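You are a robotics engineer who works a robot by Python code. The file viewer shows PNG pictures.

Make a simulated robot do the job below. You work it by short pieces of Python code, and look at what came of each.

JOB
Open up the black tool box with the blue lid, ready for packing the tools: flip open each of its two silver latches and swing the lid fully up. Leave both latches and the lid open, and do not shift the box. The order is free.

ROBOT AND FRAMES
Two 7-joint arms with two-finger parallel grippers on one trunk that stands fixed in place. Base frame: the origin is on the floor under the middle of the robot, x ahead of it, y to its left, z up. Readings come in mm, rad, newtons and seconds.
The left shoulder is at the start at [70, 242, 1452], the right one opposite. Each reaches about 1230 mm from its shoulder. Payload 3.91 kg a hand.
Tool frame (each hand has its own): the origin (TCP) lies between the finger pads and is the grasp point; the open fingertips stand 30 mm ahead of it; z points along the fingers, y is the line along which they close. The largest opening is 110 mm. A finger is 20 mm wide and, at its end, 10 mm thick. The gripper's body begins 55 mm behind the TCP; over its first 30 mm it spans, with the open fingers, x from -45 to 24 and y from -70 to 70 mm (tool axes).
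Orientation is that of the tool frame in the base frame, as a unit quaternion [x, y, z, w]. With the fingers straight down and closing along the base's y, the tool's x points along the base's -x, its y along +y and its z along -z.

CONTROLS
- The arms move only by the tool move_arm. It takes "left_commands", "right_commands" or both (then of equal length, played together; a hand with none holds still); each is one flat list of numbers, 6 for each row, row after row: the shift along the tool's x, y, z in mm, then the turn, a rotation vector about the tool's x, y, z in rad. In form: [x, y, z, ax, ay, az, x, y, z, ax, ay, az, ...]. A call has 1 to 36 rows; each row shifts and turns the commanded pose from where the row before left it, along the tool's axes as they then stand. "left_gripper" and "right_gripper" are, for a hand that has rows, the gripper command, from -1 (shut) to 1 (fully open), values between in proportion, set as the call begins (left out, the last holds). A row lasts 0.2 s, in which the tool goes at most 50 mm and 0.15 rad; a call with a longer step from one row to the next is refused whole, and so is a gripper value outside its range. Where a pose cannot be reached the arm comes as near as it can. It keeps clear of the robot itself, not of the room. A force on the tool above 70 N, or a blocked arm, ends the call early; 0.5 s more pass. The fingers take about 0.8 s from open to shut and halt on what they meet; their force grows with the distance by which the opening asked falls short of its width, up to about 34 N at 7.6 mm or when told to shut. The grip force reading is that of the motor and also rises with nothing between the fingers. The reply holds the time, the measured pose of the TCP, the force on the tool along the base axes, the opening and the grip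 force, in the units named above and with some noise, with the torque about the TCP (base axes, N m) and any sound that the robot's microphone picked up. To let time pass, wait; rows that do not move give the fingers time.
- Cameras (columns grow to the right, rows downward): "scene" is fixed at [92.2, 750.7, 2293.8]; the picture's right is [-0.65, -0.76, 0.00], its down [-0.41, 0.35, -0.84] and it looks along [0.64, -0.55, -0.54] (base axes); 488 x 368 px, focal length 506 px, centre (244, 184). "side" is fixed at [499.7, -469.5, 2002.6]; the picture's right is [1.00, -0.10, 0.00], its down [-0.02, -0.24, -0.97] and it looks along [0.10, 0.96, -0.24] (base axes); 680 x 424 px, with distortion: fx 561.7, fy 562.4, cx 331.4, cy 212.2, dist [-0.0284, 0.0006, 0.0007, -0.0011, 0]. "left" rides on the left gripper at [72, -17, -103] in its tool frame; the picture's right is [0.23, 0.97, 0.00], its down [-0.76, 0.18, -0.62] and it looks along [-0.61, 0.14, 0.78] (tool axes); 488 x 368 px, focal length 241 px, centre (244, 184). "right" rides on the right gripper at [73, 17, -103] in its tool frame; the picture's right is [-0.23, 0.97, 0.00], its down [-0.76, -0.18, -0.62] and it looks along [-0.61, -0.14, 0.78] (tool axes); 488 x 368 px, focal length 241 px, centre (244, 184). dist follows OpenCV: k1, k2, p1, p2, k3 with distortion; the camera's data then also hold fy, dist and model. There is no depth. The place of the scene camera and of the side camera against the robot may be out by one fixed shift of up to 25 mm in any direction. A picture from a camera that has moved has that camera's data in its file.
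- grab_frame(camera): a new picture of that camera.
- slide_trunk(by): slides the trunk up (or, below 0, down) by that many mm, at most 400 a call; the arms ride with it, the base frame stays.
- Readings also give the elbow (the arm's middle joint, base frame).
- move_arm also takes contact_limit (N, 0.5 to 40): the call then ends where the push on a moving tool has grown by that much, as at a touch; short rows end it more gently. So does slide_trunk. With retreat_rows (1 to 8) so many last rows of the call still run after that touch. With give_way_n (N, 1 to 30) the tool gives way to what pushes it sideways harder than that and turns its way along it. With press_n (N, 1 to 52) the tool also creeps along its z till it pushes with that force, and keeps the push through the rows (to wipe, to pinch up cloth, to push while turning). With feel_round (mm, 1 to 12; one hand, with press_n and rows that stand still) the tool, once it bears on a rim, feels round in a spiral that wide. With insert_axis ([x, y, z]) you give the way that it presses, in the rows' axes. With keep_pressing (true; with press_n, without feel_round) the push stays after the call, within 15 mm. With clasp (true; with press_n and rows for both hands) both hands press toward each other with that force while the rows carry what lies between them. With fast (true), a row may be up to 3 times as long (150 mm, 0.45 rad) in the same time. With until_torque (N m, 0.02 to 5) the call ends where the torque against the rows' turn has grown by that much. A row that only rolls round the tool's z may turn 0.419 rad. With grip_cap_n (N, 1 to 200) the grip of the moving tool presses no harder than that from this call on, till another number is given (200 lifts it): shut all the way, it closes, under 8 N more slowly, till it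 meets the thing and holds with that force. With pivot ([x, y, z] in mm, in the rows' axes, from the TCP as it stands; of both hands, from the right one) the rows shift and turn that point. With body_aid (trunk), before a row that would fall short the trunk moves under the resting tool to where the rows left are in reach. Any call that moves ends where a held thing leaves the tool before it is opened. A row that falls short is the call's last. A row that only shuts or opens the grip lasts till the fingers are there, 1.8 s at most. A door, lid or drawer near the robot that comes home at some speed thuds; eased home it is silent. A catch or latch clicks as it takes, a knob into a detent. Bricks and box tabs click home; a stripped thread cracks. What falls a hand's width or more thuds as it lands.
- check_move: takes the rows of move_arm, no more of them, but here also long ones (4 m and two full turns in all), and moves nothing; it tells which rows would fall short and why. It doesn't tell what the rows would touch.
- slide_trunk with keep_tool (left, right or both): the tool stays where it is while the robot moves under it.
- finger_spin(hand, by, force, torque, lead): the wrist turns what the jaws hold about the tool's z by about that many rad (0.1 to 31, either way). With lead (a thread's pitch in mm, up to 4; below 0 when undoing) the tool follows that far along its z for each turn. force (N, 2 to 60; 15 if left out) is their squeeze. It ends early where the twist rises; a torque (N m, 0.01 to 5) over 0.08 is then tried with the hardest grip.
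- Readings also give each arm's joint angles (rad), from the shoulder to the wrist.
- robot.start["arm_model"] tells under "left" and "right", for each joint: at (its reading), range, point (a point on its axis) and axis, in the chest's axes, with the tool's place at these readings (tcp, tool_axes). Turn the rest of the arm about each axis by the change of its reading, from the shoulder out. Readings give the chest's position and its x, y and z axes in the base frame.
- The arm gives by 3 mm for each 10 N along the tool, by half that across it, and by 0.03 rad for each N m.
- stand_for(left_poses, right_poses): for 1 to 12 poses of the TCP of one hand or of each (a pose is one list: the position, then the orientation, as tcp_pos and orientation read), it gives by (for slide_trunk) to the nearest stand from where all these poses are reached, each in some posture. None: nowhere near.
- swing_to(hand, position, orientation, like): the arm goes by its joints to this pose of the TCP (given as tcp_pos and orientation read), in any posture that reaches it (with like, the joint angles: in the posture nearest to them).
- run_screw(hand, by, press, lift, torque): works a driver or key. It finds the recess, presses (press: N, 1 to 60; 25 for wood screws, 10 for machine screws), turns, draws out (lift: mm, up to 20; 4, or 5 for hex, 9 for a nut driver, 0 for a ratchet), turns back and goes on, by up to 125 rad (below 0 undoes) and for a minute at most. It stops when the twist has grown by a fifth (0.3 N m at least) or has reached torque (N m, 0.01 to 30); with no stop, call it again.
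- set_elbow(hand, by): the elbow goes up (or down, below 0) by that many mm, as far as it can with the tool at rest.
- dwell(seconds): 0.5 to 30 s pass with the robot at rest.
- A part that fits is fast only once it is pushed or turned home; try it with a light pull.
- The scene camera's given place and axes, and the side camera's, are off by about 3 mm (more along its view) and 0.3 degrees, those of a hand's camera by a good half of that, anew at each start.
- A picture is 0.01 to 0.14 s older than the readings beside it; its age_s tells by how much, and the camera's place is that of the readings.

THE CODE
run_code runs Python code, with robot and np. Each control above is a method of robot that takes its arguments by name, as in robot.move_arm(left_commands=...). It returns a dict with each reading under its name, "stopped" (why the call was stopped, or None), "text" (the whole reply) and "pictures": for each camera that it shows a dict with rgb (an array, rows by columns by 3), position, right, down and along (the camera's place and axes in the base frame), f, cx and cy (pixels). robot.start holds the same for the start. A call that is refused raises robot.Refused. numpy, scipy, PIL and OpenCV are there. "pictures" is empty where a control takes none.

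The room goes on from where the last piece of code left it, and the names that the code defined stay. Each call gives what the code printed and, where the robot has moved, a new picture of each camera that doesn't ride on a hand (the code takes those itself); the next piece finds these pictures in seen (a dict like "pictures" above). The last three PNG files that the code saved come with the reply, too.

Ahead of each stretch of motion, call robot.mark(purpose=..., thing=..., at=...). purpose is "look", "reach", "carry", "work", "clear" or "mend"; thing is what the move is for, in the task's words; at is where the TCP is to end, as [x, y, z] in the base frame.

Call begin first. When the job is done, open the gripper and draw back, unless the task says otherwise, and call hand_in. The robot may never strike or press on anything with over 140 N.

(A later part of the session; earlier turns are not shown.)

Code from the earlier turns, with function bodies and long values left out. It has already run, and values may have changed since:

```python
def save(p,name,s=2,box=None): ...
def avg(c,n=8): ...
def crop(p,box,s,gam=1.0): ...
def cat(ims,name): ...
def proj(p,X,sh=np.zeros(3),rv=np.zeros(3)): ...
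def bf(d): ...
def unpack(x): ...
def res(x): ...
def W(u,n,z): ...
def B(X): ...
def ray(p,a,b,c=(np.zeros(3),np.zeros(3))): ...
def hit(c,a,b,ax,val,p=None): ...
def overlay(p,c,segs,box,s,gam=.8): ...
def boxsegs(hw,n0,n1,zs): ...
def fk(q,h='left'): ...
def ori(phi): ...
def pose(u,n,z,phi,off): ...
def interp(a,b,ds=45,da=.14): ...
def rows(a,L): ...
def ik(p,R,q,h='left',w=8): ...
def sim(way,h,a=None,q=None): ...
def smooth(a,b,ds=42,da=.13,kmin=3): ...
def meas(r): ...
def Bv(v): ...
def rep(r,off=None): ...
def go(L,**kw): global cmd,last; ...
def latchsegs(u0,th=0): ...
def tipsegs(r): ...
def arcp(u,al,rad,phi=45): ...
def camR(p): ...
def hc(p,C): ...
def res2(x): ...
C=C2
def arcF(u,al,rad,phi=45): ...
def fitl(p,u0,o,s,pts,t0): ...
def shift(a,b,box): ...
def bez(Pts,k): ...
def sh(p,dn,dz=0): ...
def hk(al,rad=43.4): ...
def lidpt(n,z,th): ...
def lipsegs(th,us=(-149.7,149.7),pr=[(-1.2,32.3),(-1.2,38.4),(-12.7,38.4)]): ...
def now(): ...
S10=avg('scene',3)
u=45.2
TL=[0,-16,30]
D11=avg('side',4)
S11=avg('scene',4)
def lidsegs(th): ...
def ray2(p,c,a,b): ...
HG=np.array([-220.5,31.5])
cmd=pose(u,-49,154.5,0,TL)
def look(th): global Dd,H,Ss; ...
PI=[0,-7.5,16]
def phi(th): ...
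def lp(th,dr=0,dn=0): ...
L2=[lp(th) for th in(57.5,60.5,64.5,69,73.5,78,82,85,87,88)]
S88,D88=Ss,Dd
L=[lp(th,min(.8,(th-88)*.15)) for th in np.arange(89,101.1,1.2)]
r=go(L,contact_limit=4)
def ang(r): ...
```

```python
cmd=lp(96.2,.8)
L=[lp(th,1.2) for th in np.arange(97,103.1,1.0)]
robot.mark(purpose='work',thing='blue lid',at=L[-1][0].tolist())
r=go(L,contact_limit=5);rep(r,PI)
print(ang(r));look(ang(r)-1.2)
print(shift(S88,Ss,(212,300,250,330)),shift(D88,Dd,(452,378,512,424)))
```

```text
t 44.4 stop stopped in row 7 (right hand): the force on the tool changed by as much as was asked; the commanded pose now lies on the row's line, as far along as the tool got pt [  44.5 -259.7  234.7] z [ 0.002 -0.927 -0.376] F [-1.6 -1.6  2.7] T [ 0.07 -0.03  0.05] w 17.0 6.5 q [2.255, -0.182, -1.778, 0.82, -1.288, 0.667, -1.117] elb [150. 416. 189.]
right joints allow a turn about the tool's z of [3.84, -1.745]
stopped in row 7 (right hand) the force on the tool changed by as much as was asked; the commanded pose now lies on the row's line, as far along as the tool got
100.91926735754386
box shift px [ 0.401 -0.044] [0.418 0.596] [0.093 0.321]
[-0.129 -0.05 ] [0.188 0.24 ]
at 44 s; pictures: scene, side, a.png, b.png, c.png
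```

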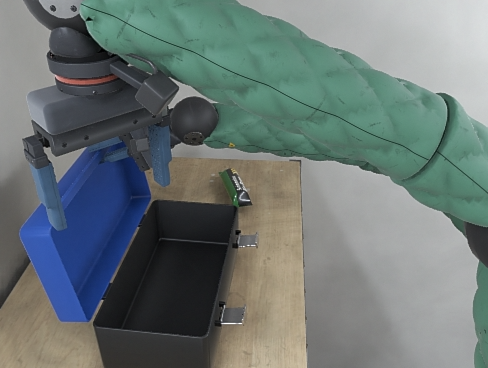

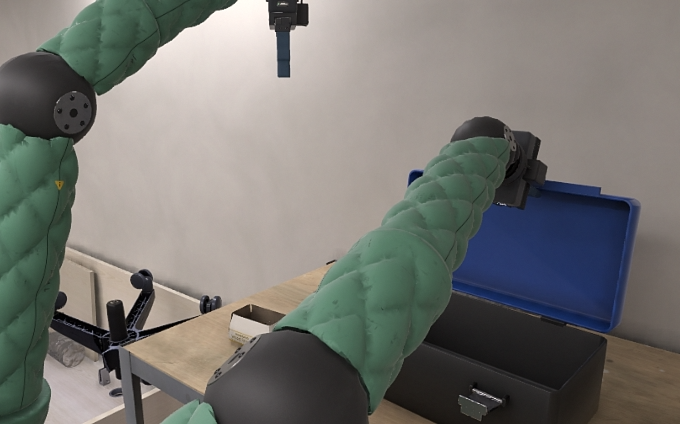

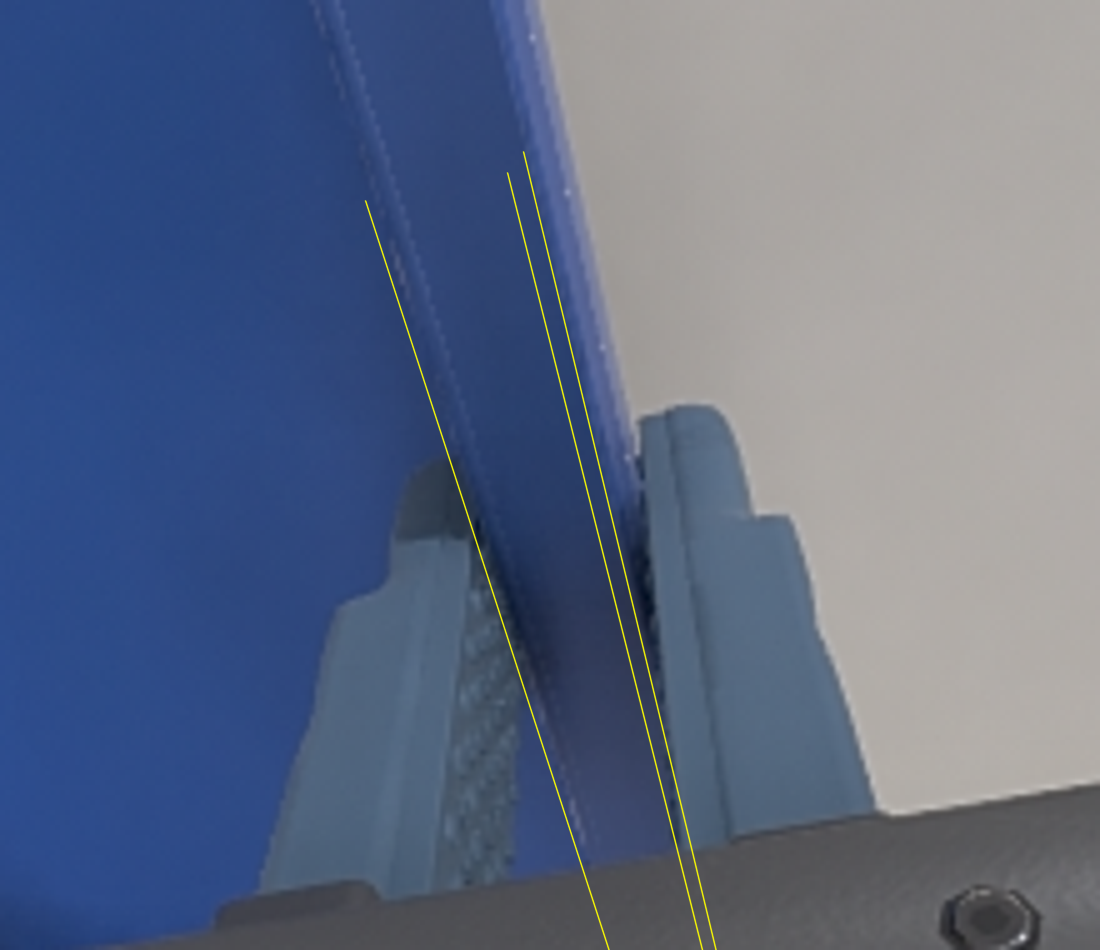

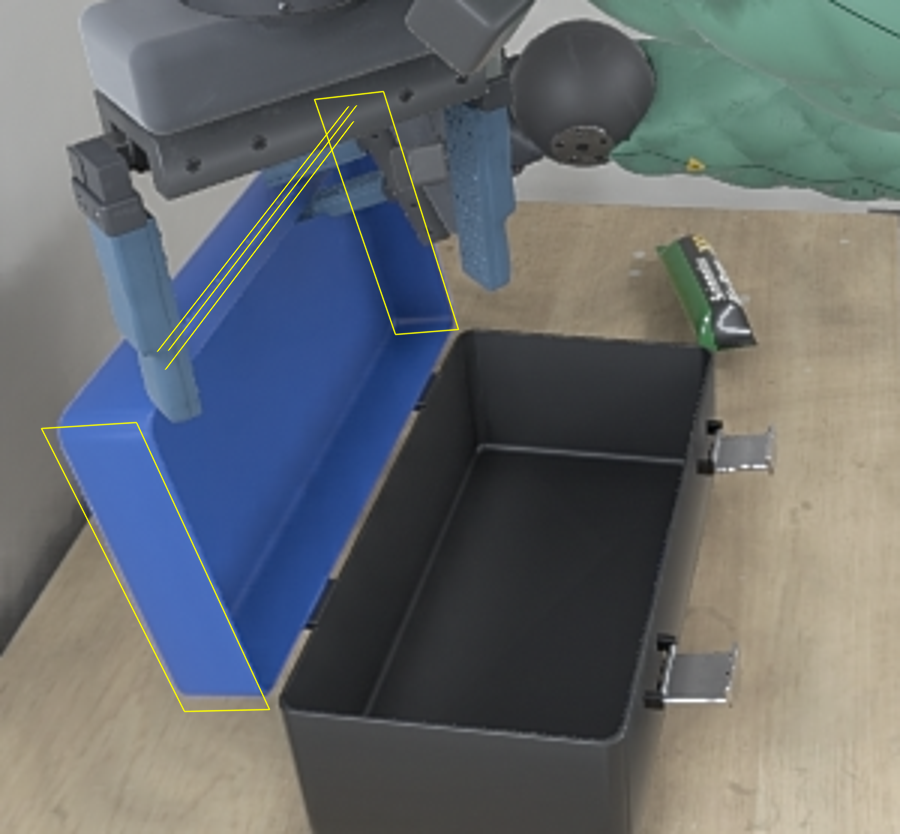

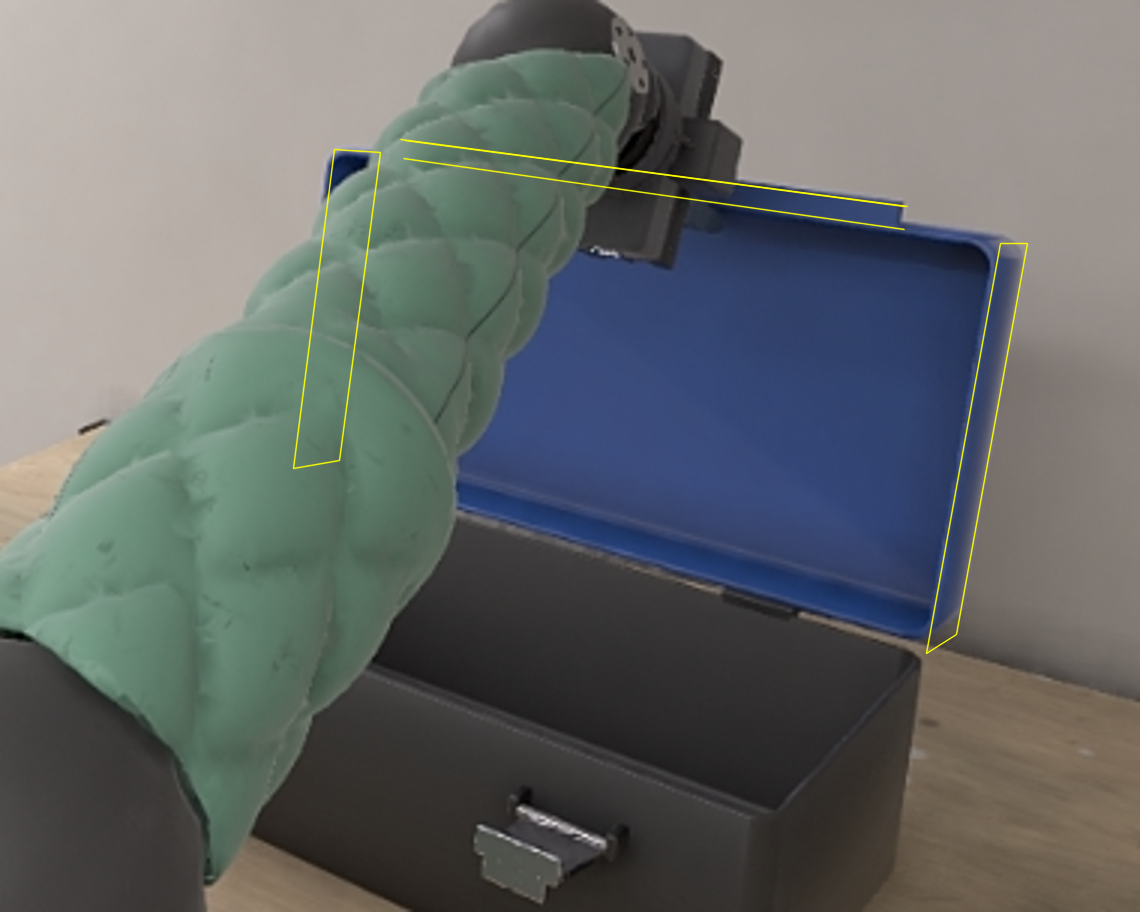

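```python
th=101.2;cmd=lp(th,1.2);D99,S99=Dd,Ss
def ft(r):
    a=np.radians(ang(r));F=Bv(r['right_force']);return F[1]*-np.sin(a)+F[2]*np.cos(a),F[1]*np.cos(a)+F[2]*np.sin(a)
robot.mark(purpose='work',thing='blue lid',at=lp(107,1.5)[0].tolist())
while th<108.5:
    r=go([lp(th+d,1.6) for d in(.8,1.6,2.4,3.0)],contact_limit=9);rep(r,PI);th+=3
    dd=avg('side',3);s_=shift(D99,dd,(452,378,512,424));print(ang(r),ft(r),s_)
    if r['stopped'] or ft(r)[0]<-0.3 or s_[1]<-0.6:break
look(ang(r)-1.8)
```

```text
t 45.5 stop None pt [  44.9 -270.3  232.4] z [-0.001 -0.914 -0.406] F [-1.5 -2.2  1.3] T [0.04 0.08 0.08] w 16.9 6.8 q [2.236, -0.216, -1.752, 0.745, -1.258, 0.717, -1.185] elb [136. 398. 176.]
right joints allow a turn about the tool's z of [4.014, -1.745]
103.93337007006544 (np.float64(1.8056714881193647), np.float64(1.7873850065005008)) [-0.009 -0.01 ]
t 46.8 stop None pt [  43.8 -280.6  228.6] z [-0.001 -0.901 -0.433] F [-0.3 -3.2  3. ] T [ 0.01  0.01 -0.01] w 16.9 6.5 q [2.213, -0.262, -1.726, 0.649, -1.232, 0.768, -1.257] elb [120. 384. 165.]
right joints allow a turn about the tool's z of [3.665, -1.571]
106.94531643570069 (np.float64(2.2252209660177646), np.float64(3.814158309920674)) [-0.026  0.028]
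t 48.0 stop None pt [  46.  -290.1  227.2] z [-0.005 -0.891 -0.454] F [-0.7  1.4  5. ] T [0.06 0.01 0.07] w 16.9 6.5 q [2.192, -0.305, -1.703, 0.557, -1.208, 0.812, -1.325] elb [102. 370. 156.]
right joints allow a turn about the tool's z of [2.269, -1.571]
109.57085857794749 (np.float64(-2.978537029473657), np.float64(4.247668910129359)) [ 0.504 -2.728]
box shift px [-0.369 -1.415] [0.508 2.264] [ 0.623 -2.441]
at 48 s; pictures: scene, side, a.png, b.png, c.png
```

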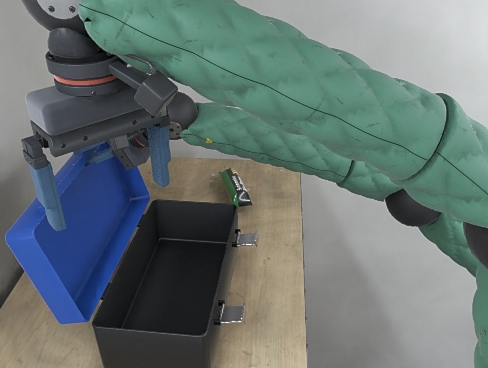

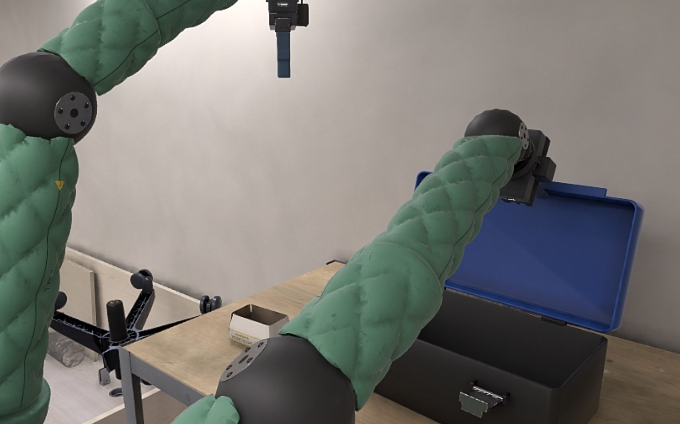

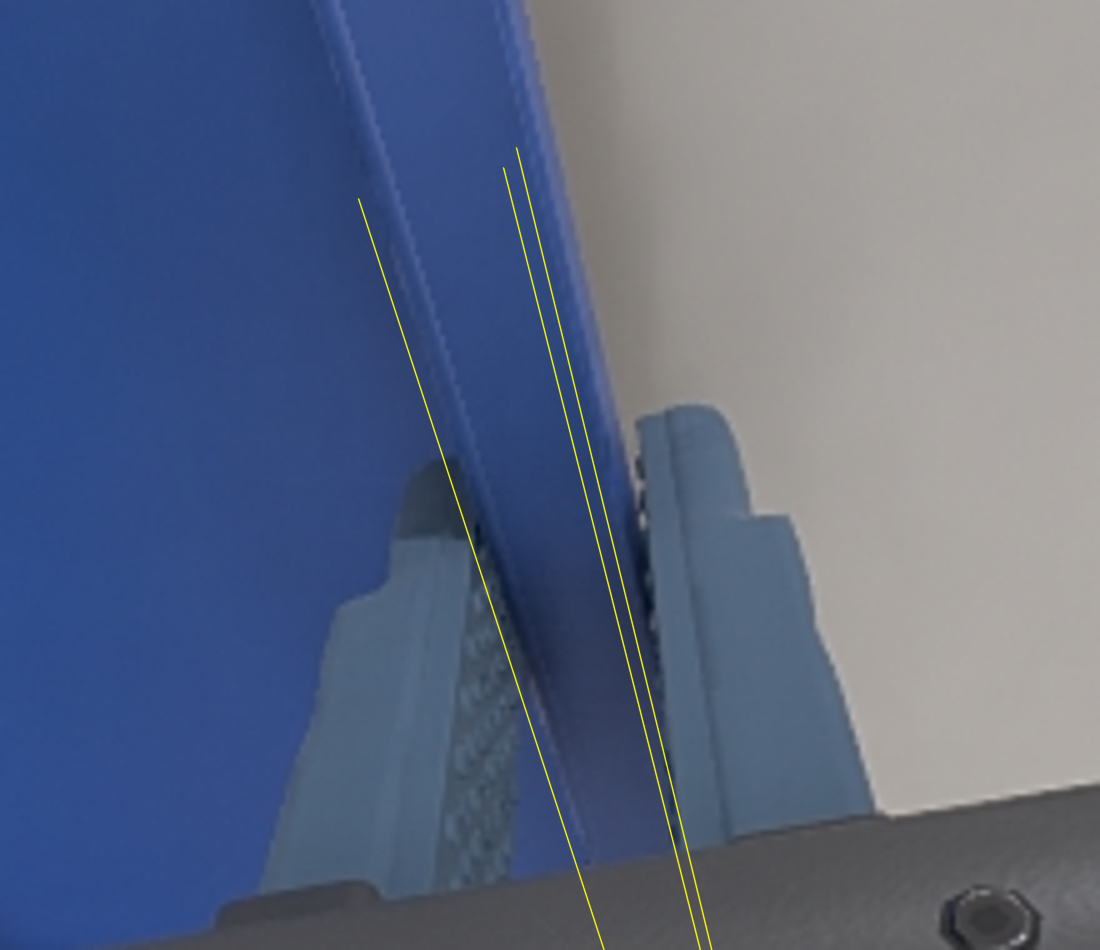

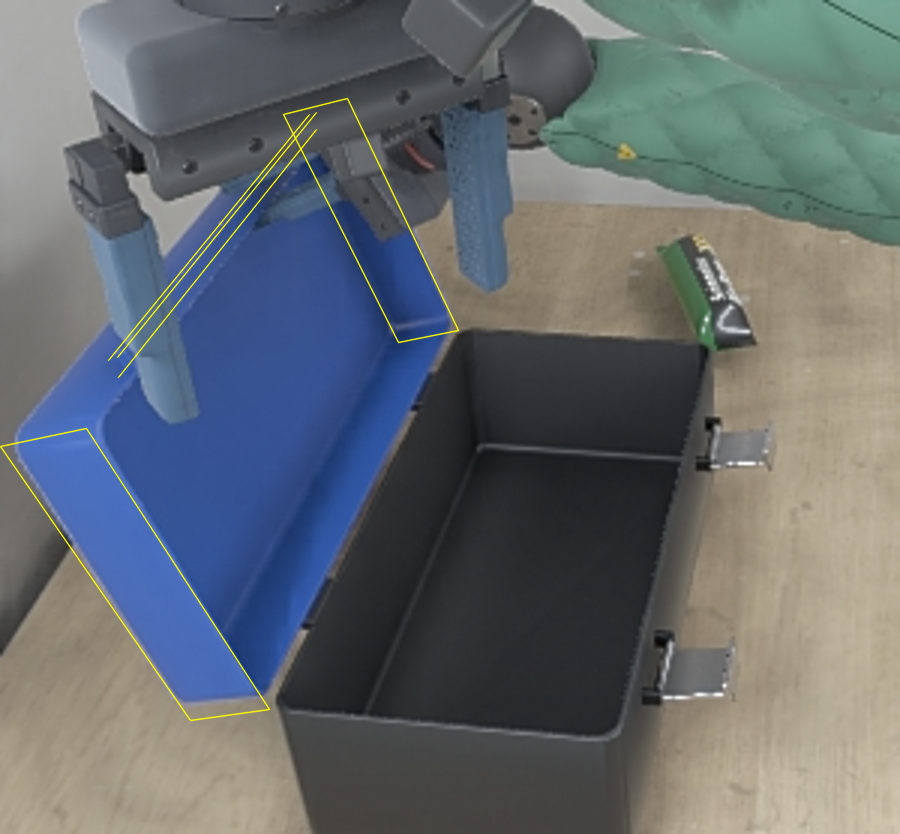

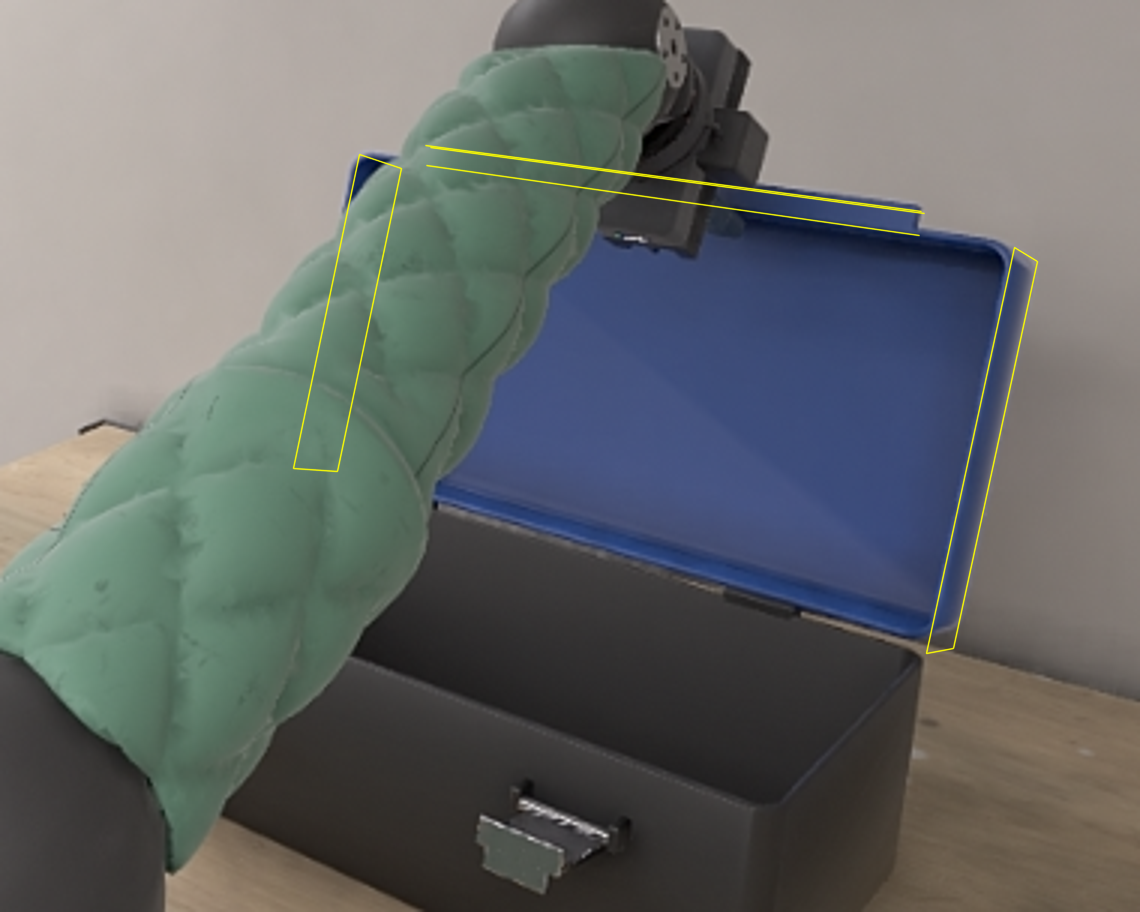

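```python
L=[lp(th-d,1.9) for d in(.6,1.2,1.7,2.1)]
robot.mark(purpose='mend',thing='blue lid',at=L[-1][0].tolist())
r=go(L);rep(r,PI)
dd=avg('side',3);s_=shift(D99,dd,(452,378,512,424));print(ang(r),ft(r),s_)
if s_[1]>-0.8:
    c0=cmd;b0=B(c0[0]);ph=float(phi(th-2.1))
    path=bez([b0,b0-90*Bv(c0[1][:,2]),[60,-60,320],[75,70,320]],13)
    L=[pose(*p,ph,[0,0,0]) for p in path]
    print(robot.check_move(right_commands=rows(cmd,L))['text'])
    robot.mark(purpose='clear',thing='blue lid',at=L[-1][0].tolist())
    r=go([c0,c0,c0]+L,right_gripper=1,grip_cap_n=200);rep(r,[0,0,0])
look(106)
```

```text
t 49.4 stop None pt [  45.9 -285.1  228. ] z [-0.006 -0.899 -0.438] F [1.  0.2 1.3] T [0.02 0.01 0.05] w 16.9 6.5 q [2.204, -0.276, -1.716, 0.62, -1.223, 0.784, -1.283] elb [112. 379. 163.]
right joints allow a turn about the tool's z of [3.491, -1.571]
108.21051285885267 (np.float64(-0.6236795191973317), np.float64(1.1633616889207956)) [0.033 0.06 ]
every row is in reach
t 54.4 stop None pt [ 76.1  73.8 327.1] z [-0.001 -0.898 -0.441] F [-0.3  0.3 -0.5] T [ 0.01  0.01 -0.01] w 110.2 0.1 q [2.564, 0.349, -1.752, 1.574, -1.286, 0.794, -0.862] elb [278. 693. 295.]
right joints allow a turn about the tool's z of [4.363, -2.094]
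box shift px [ 0.446 -0.027] [0.298 0.149] [0.123 0.339]
at 54 s; pictures: scene, side, a.png, b.png, c.png
```

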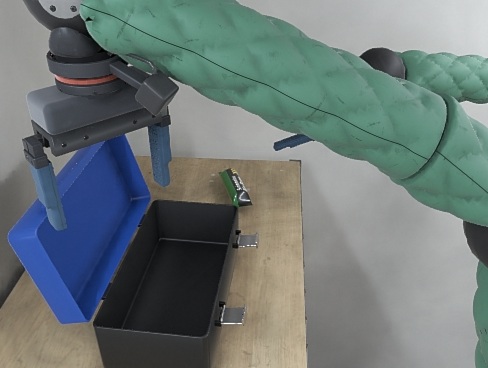

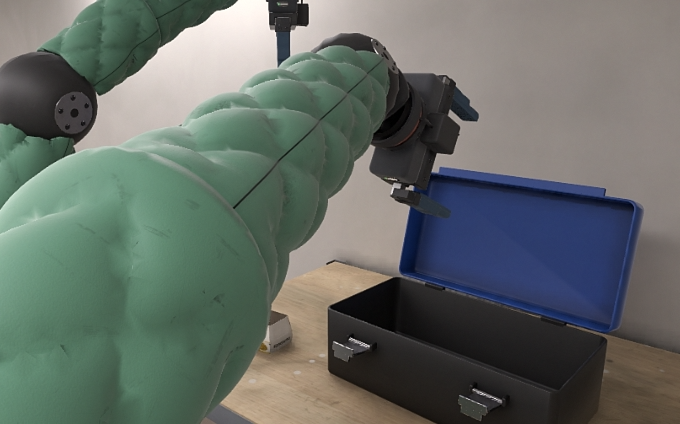

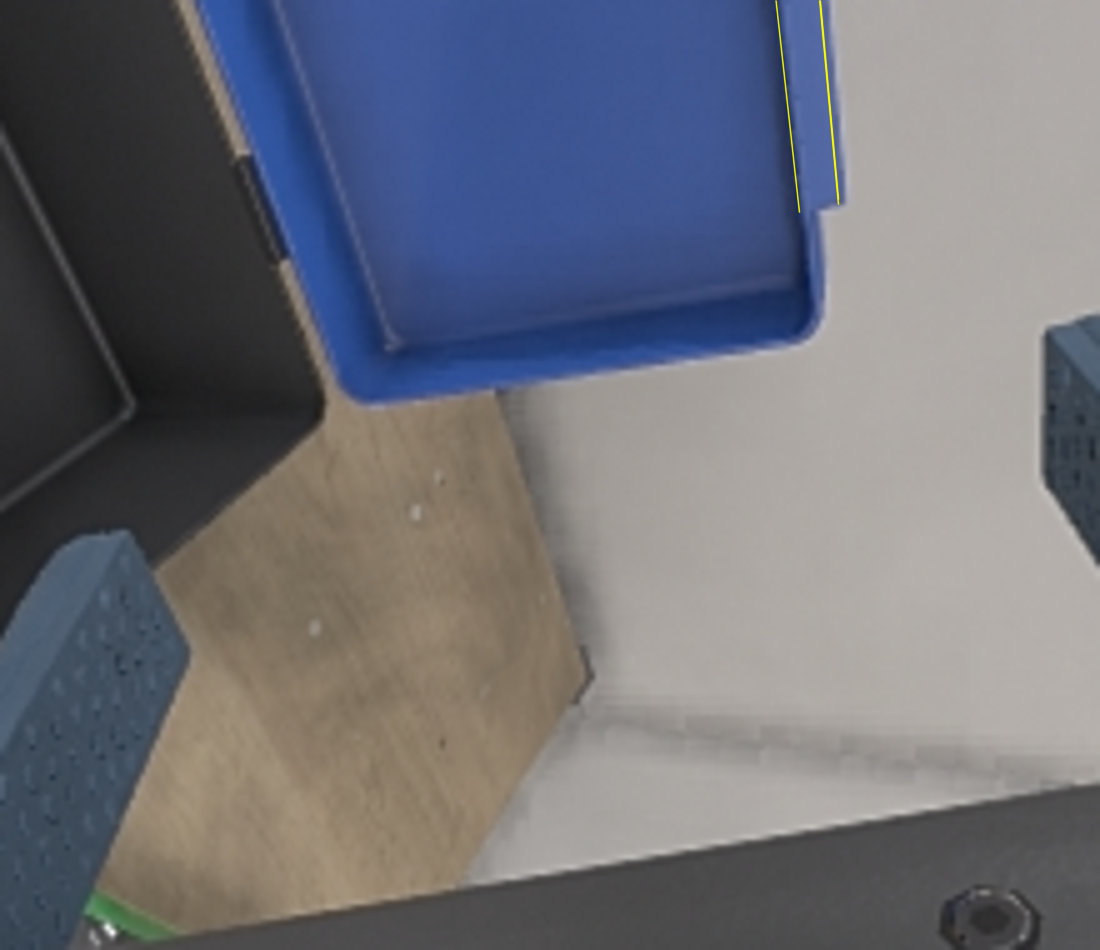

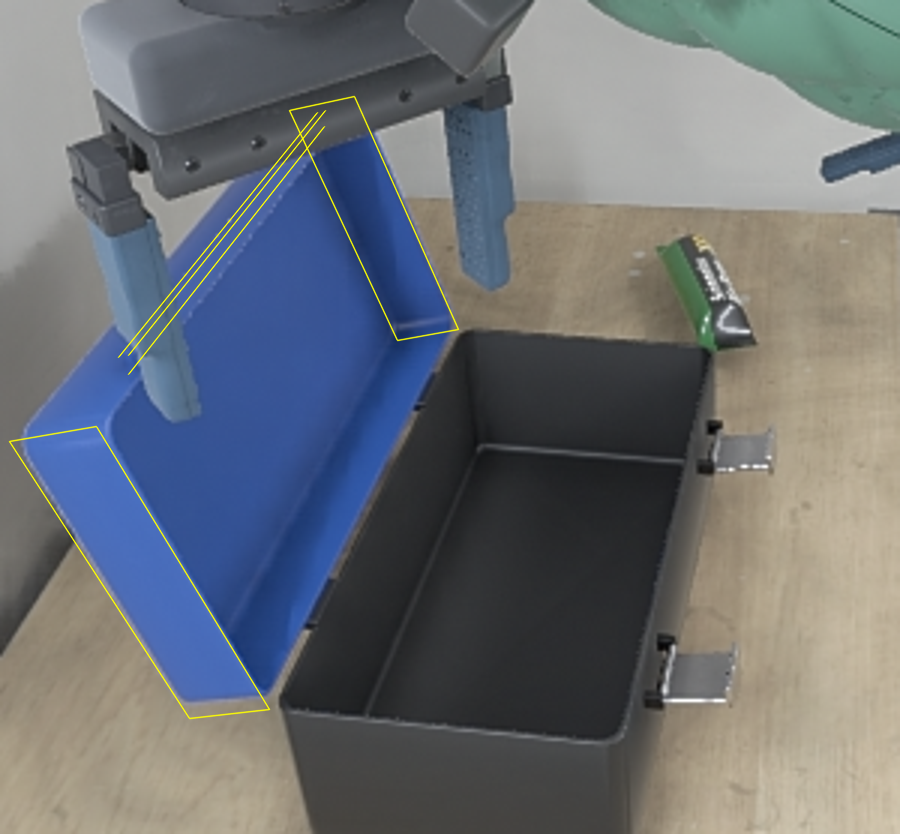

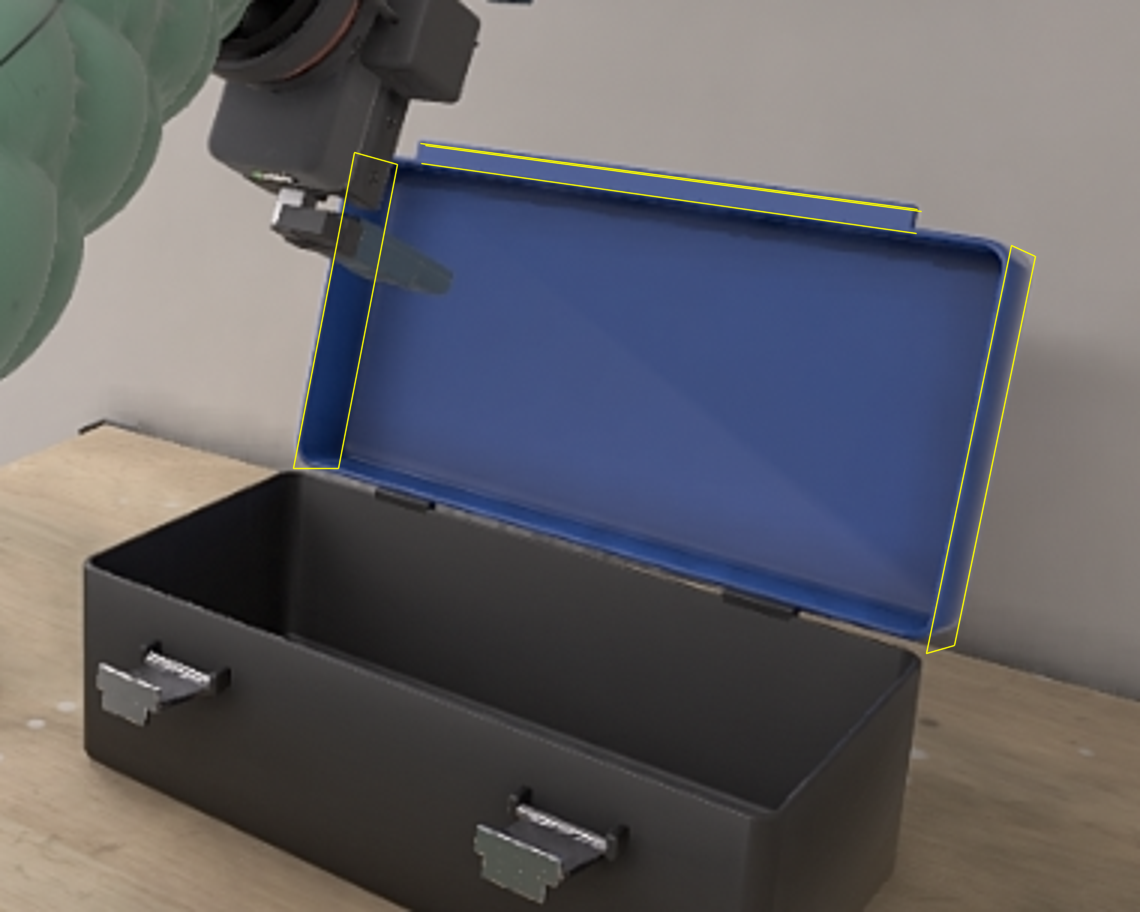

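Request:
hand_in()

```text
Handed in.
```

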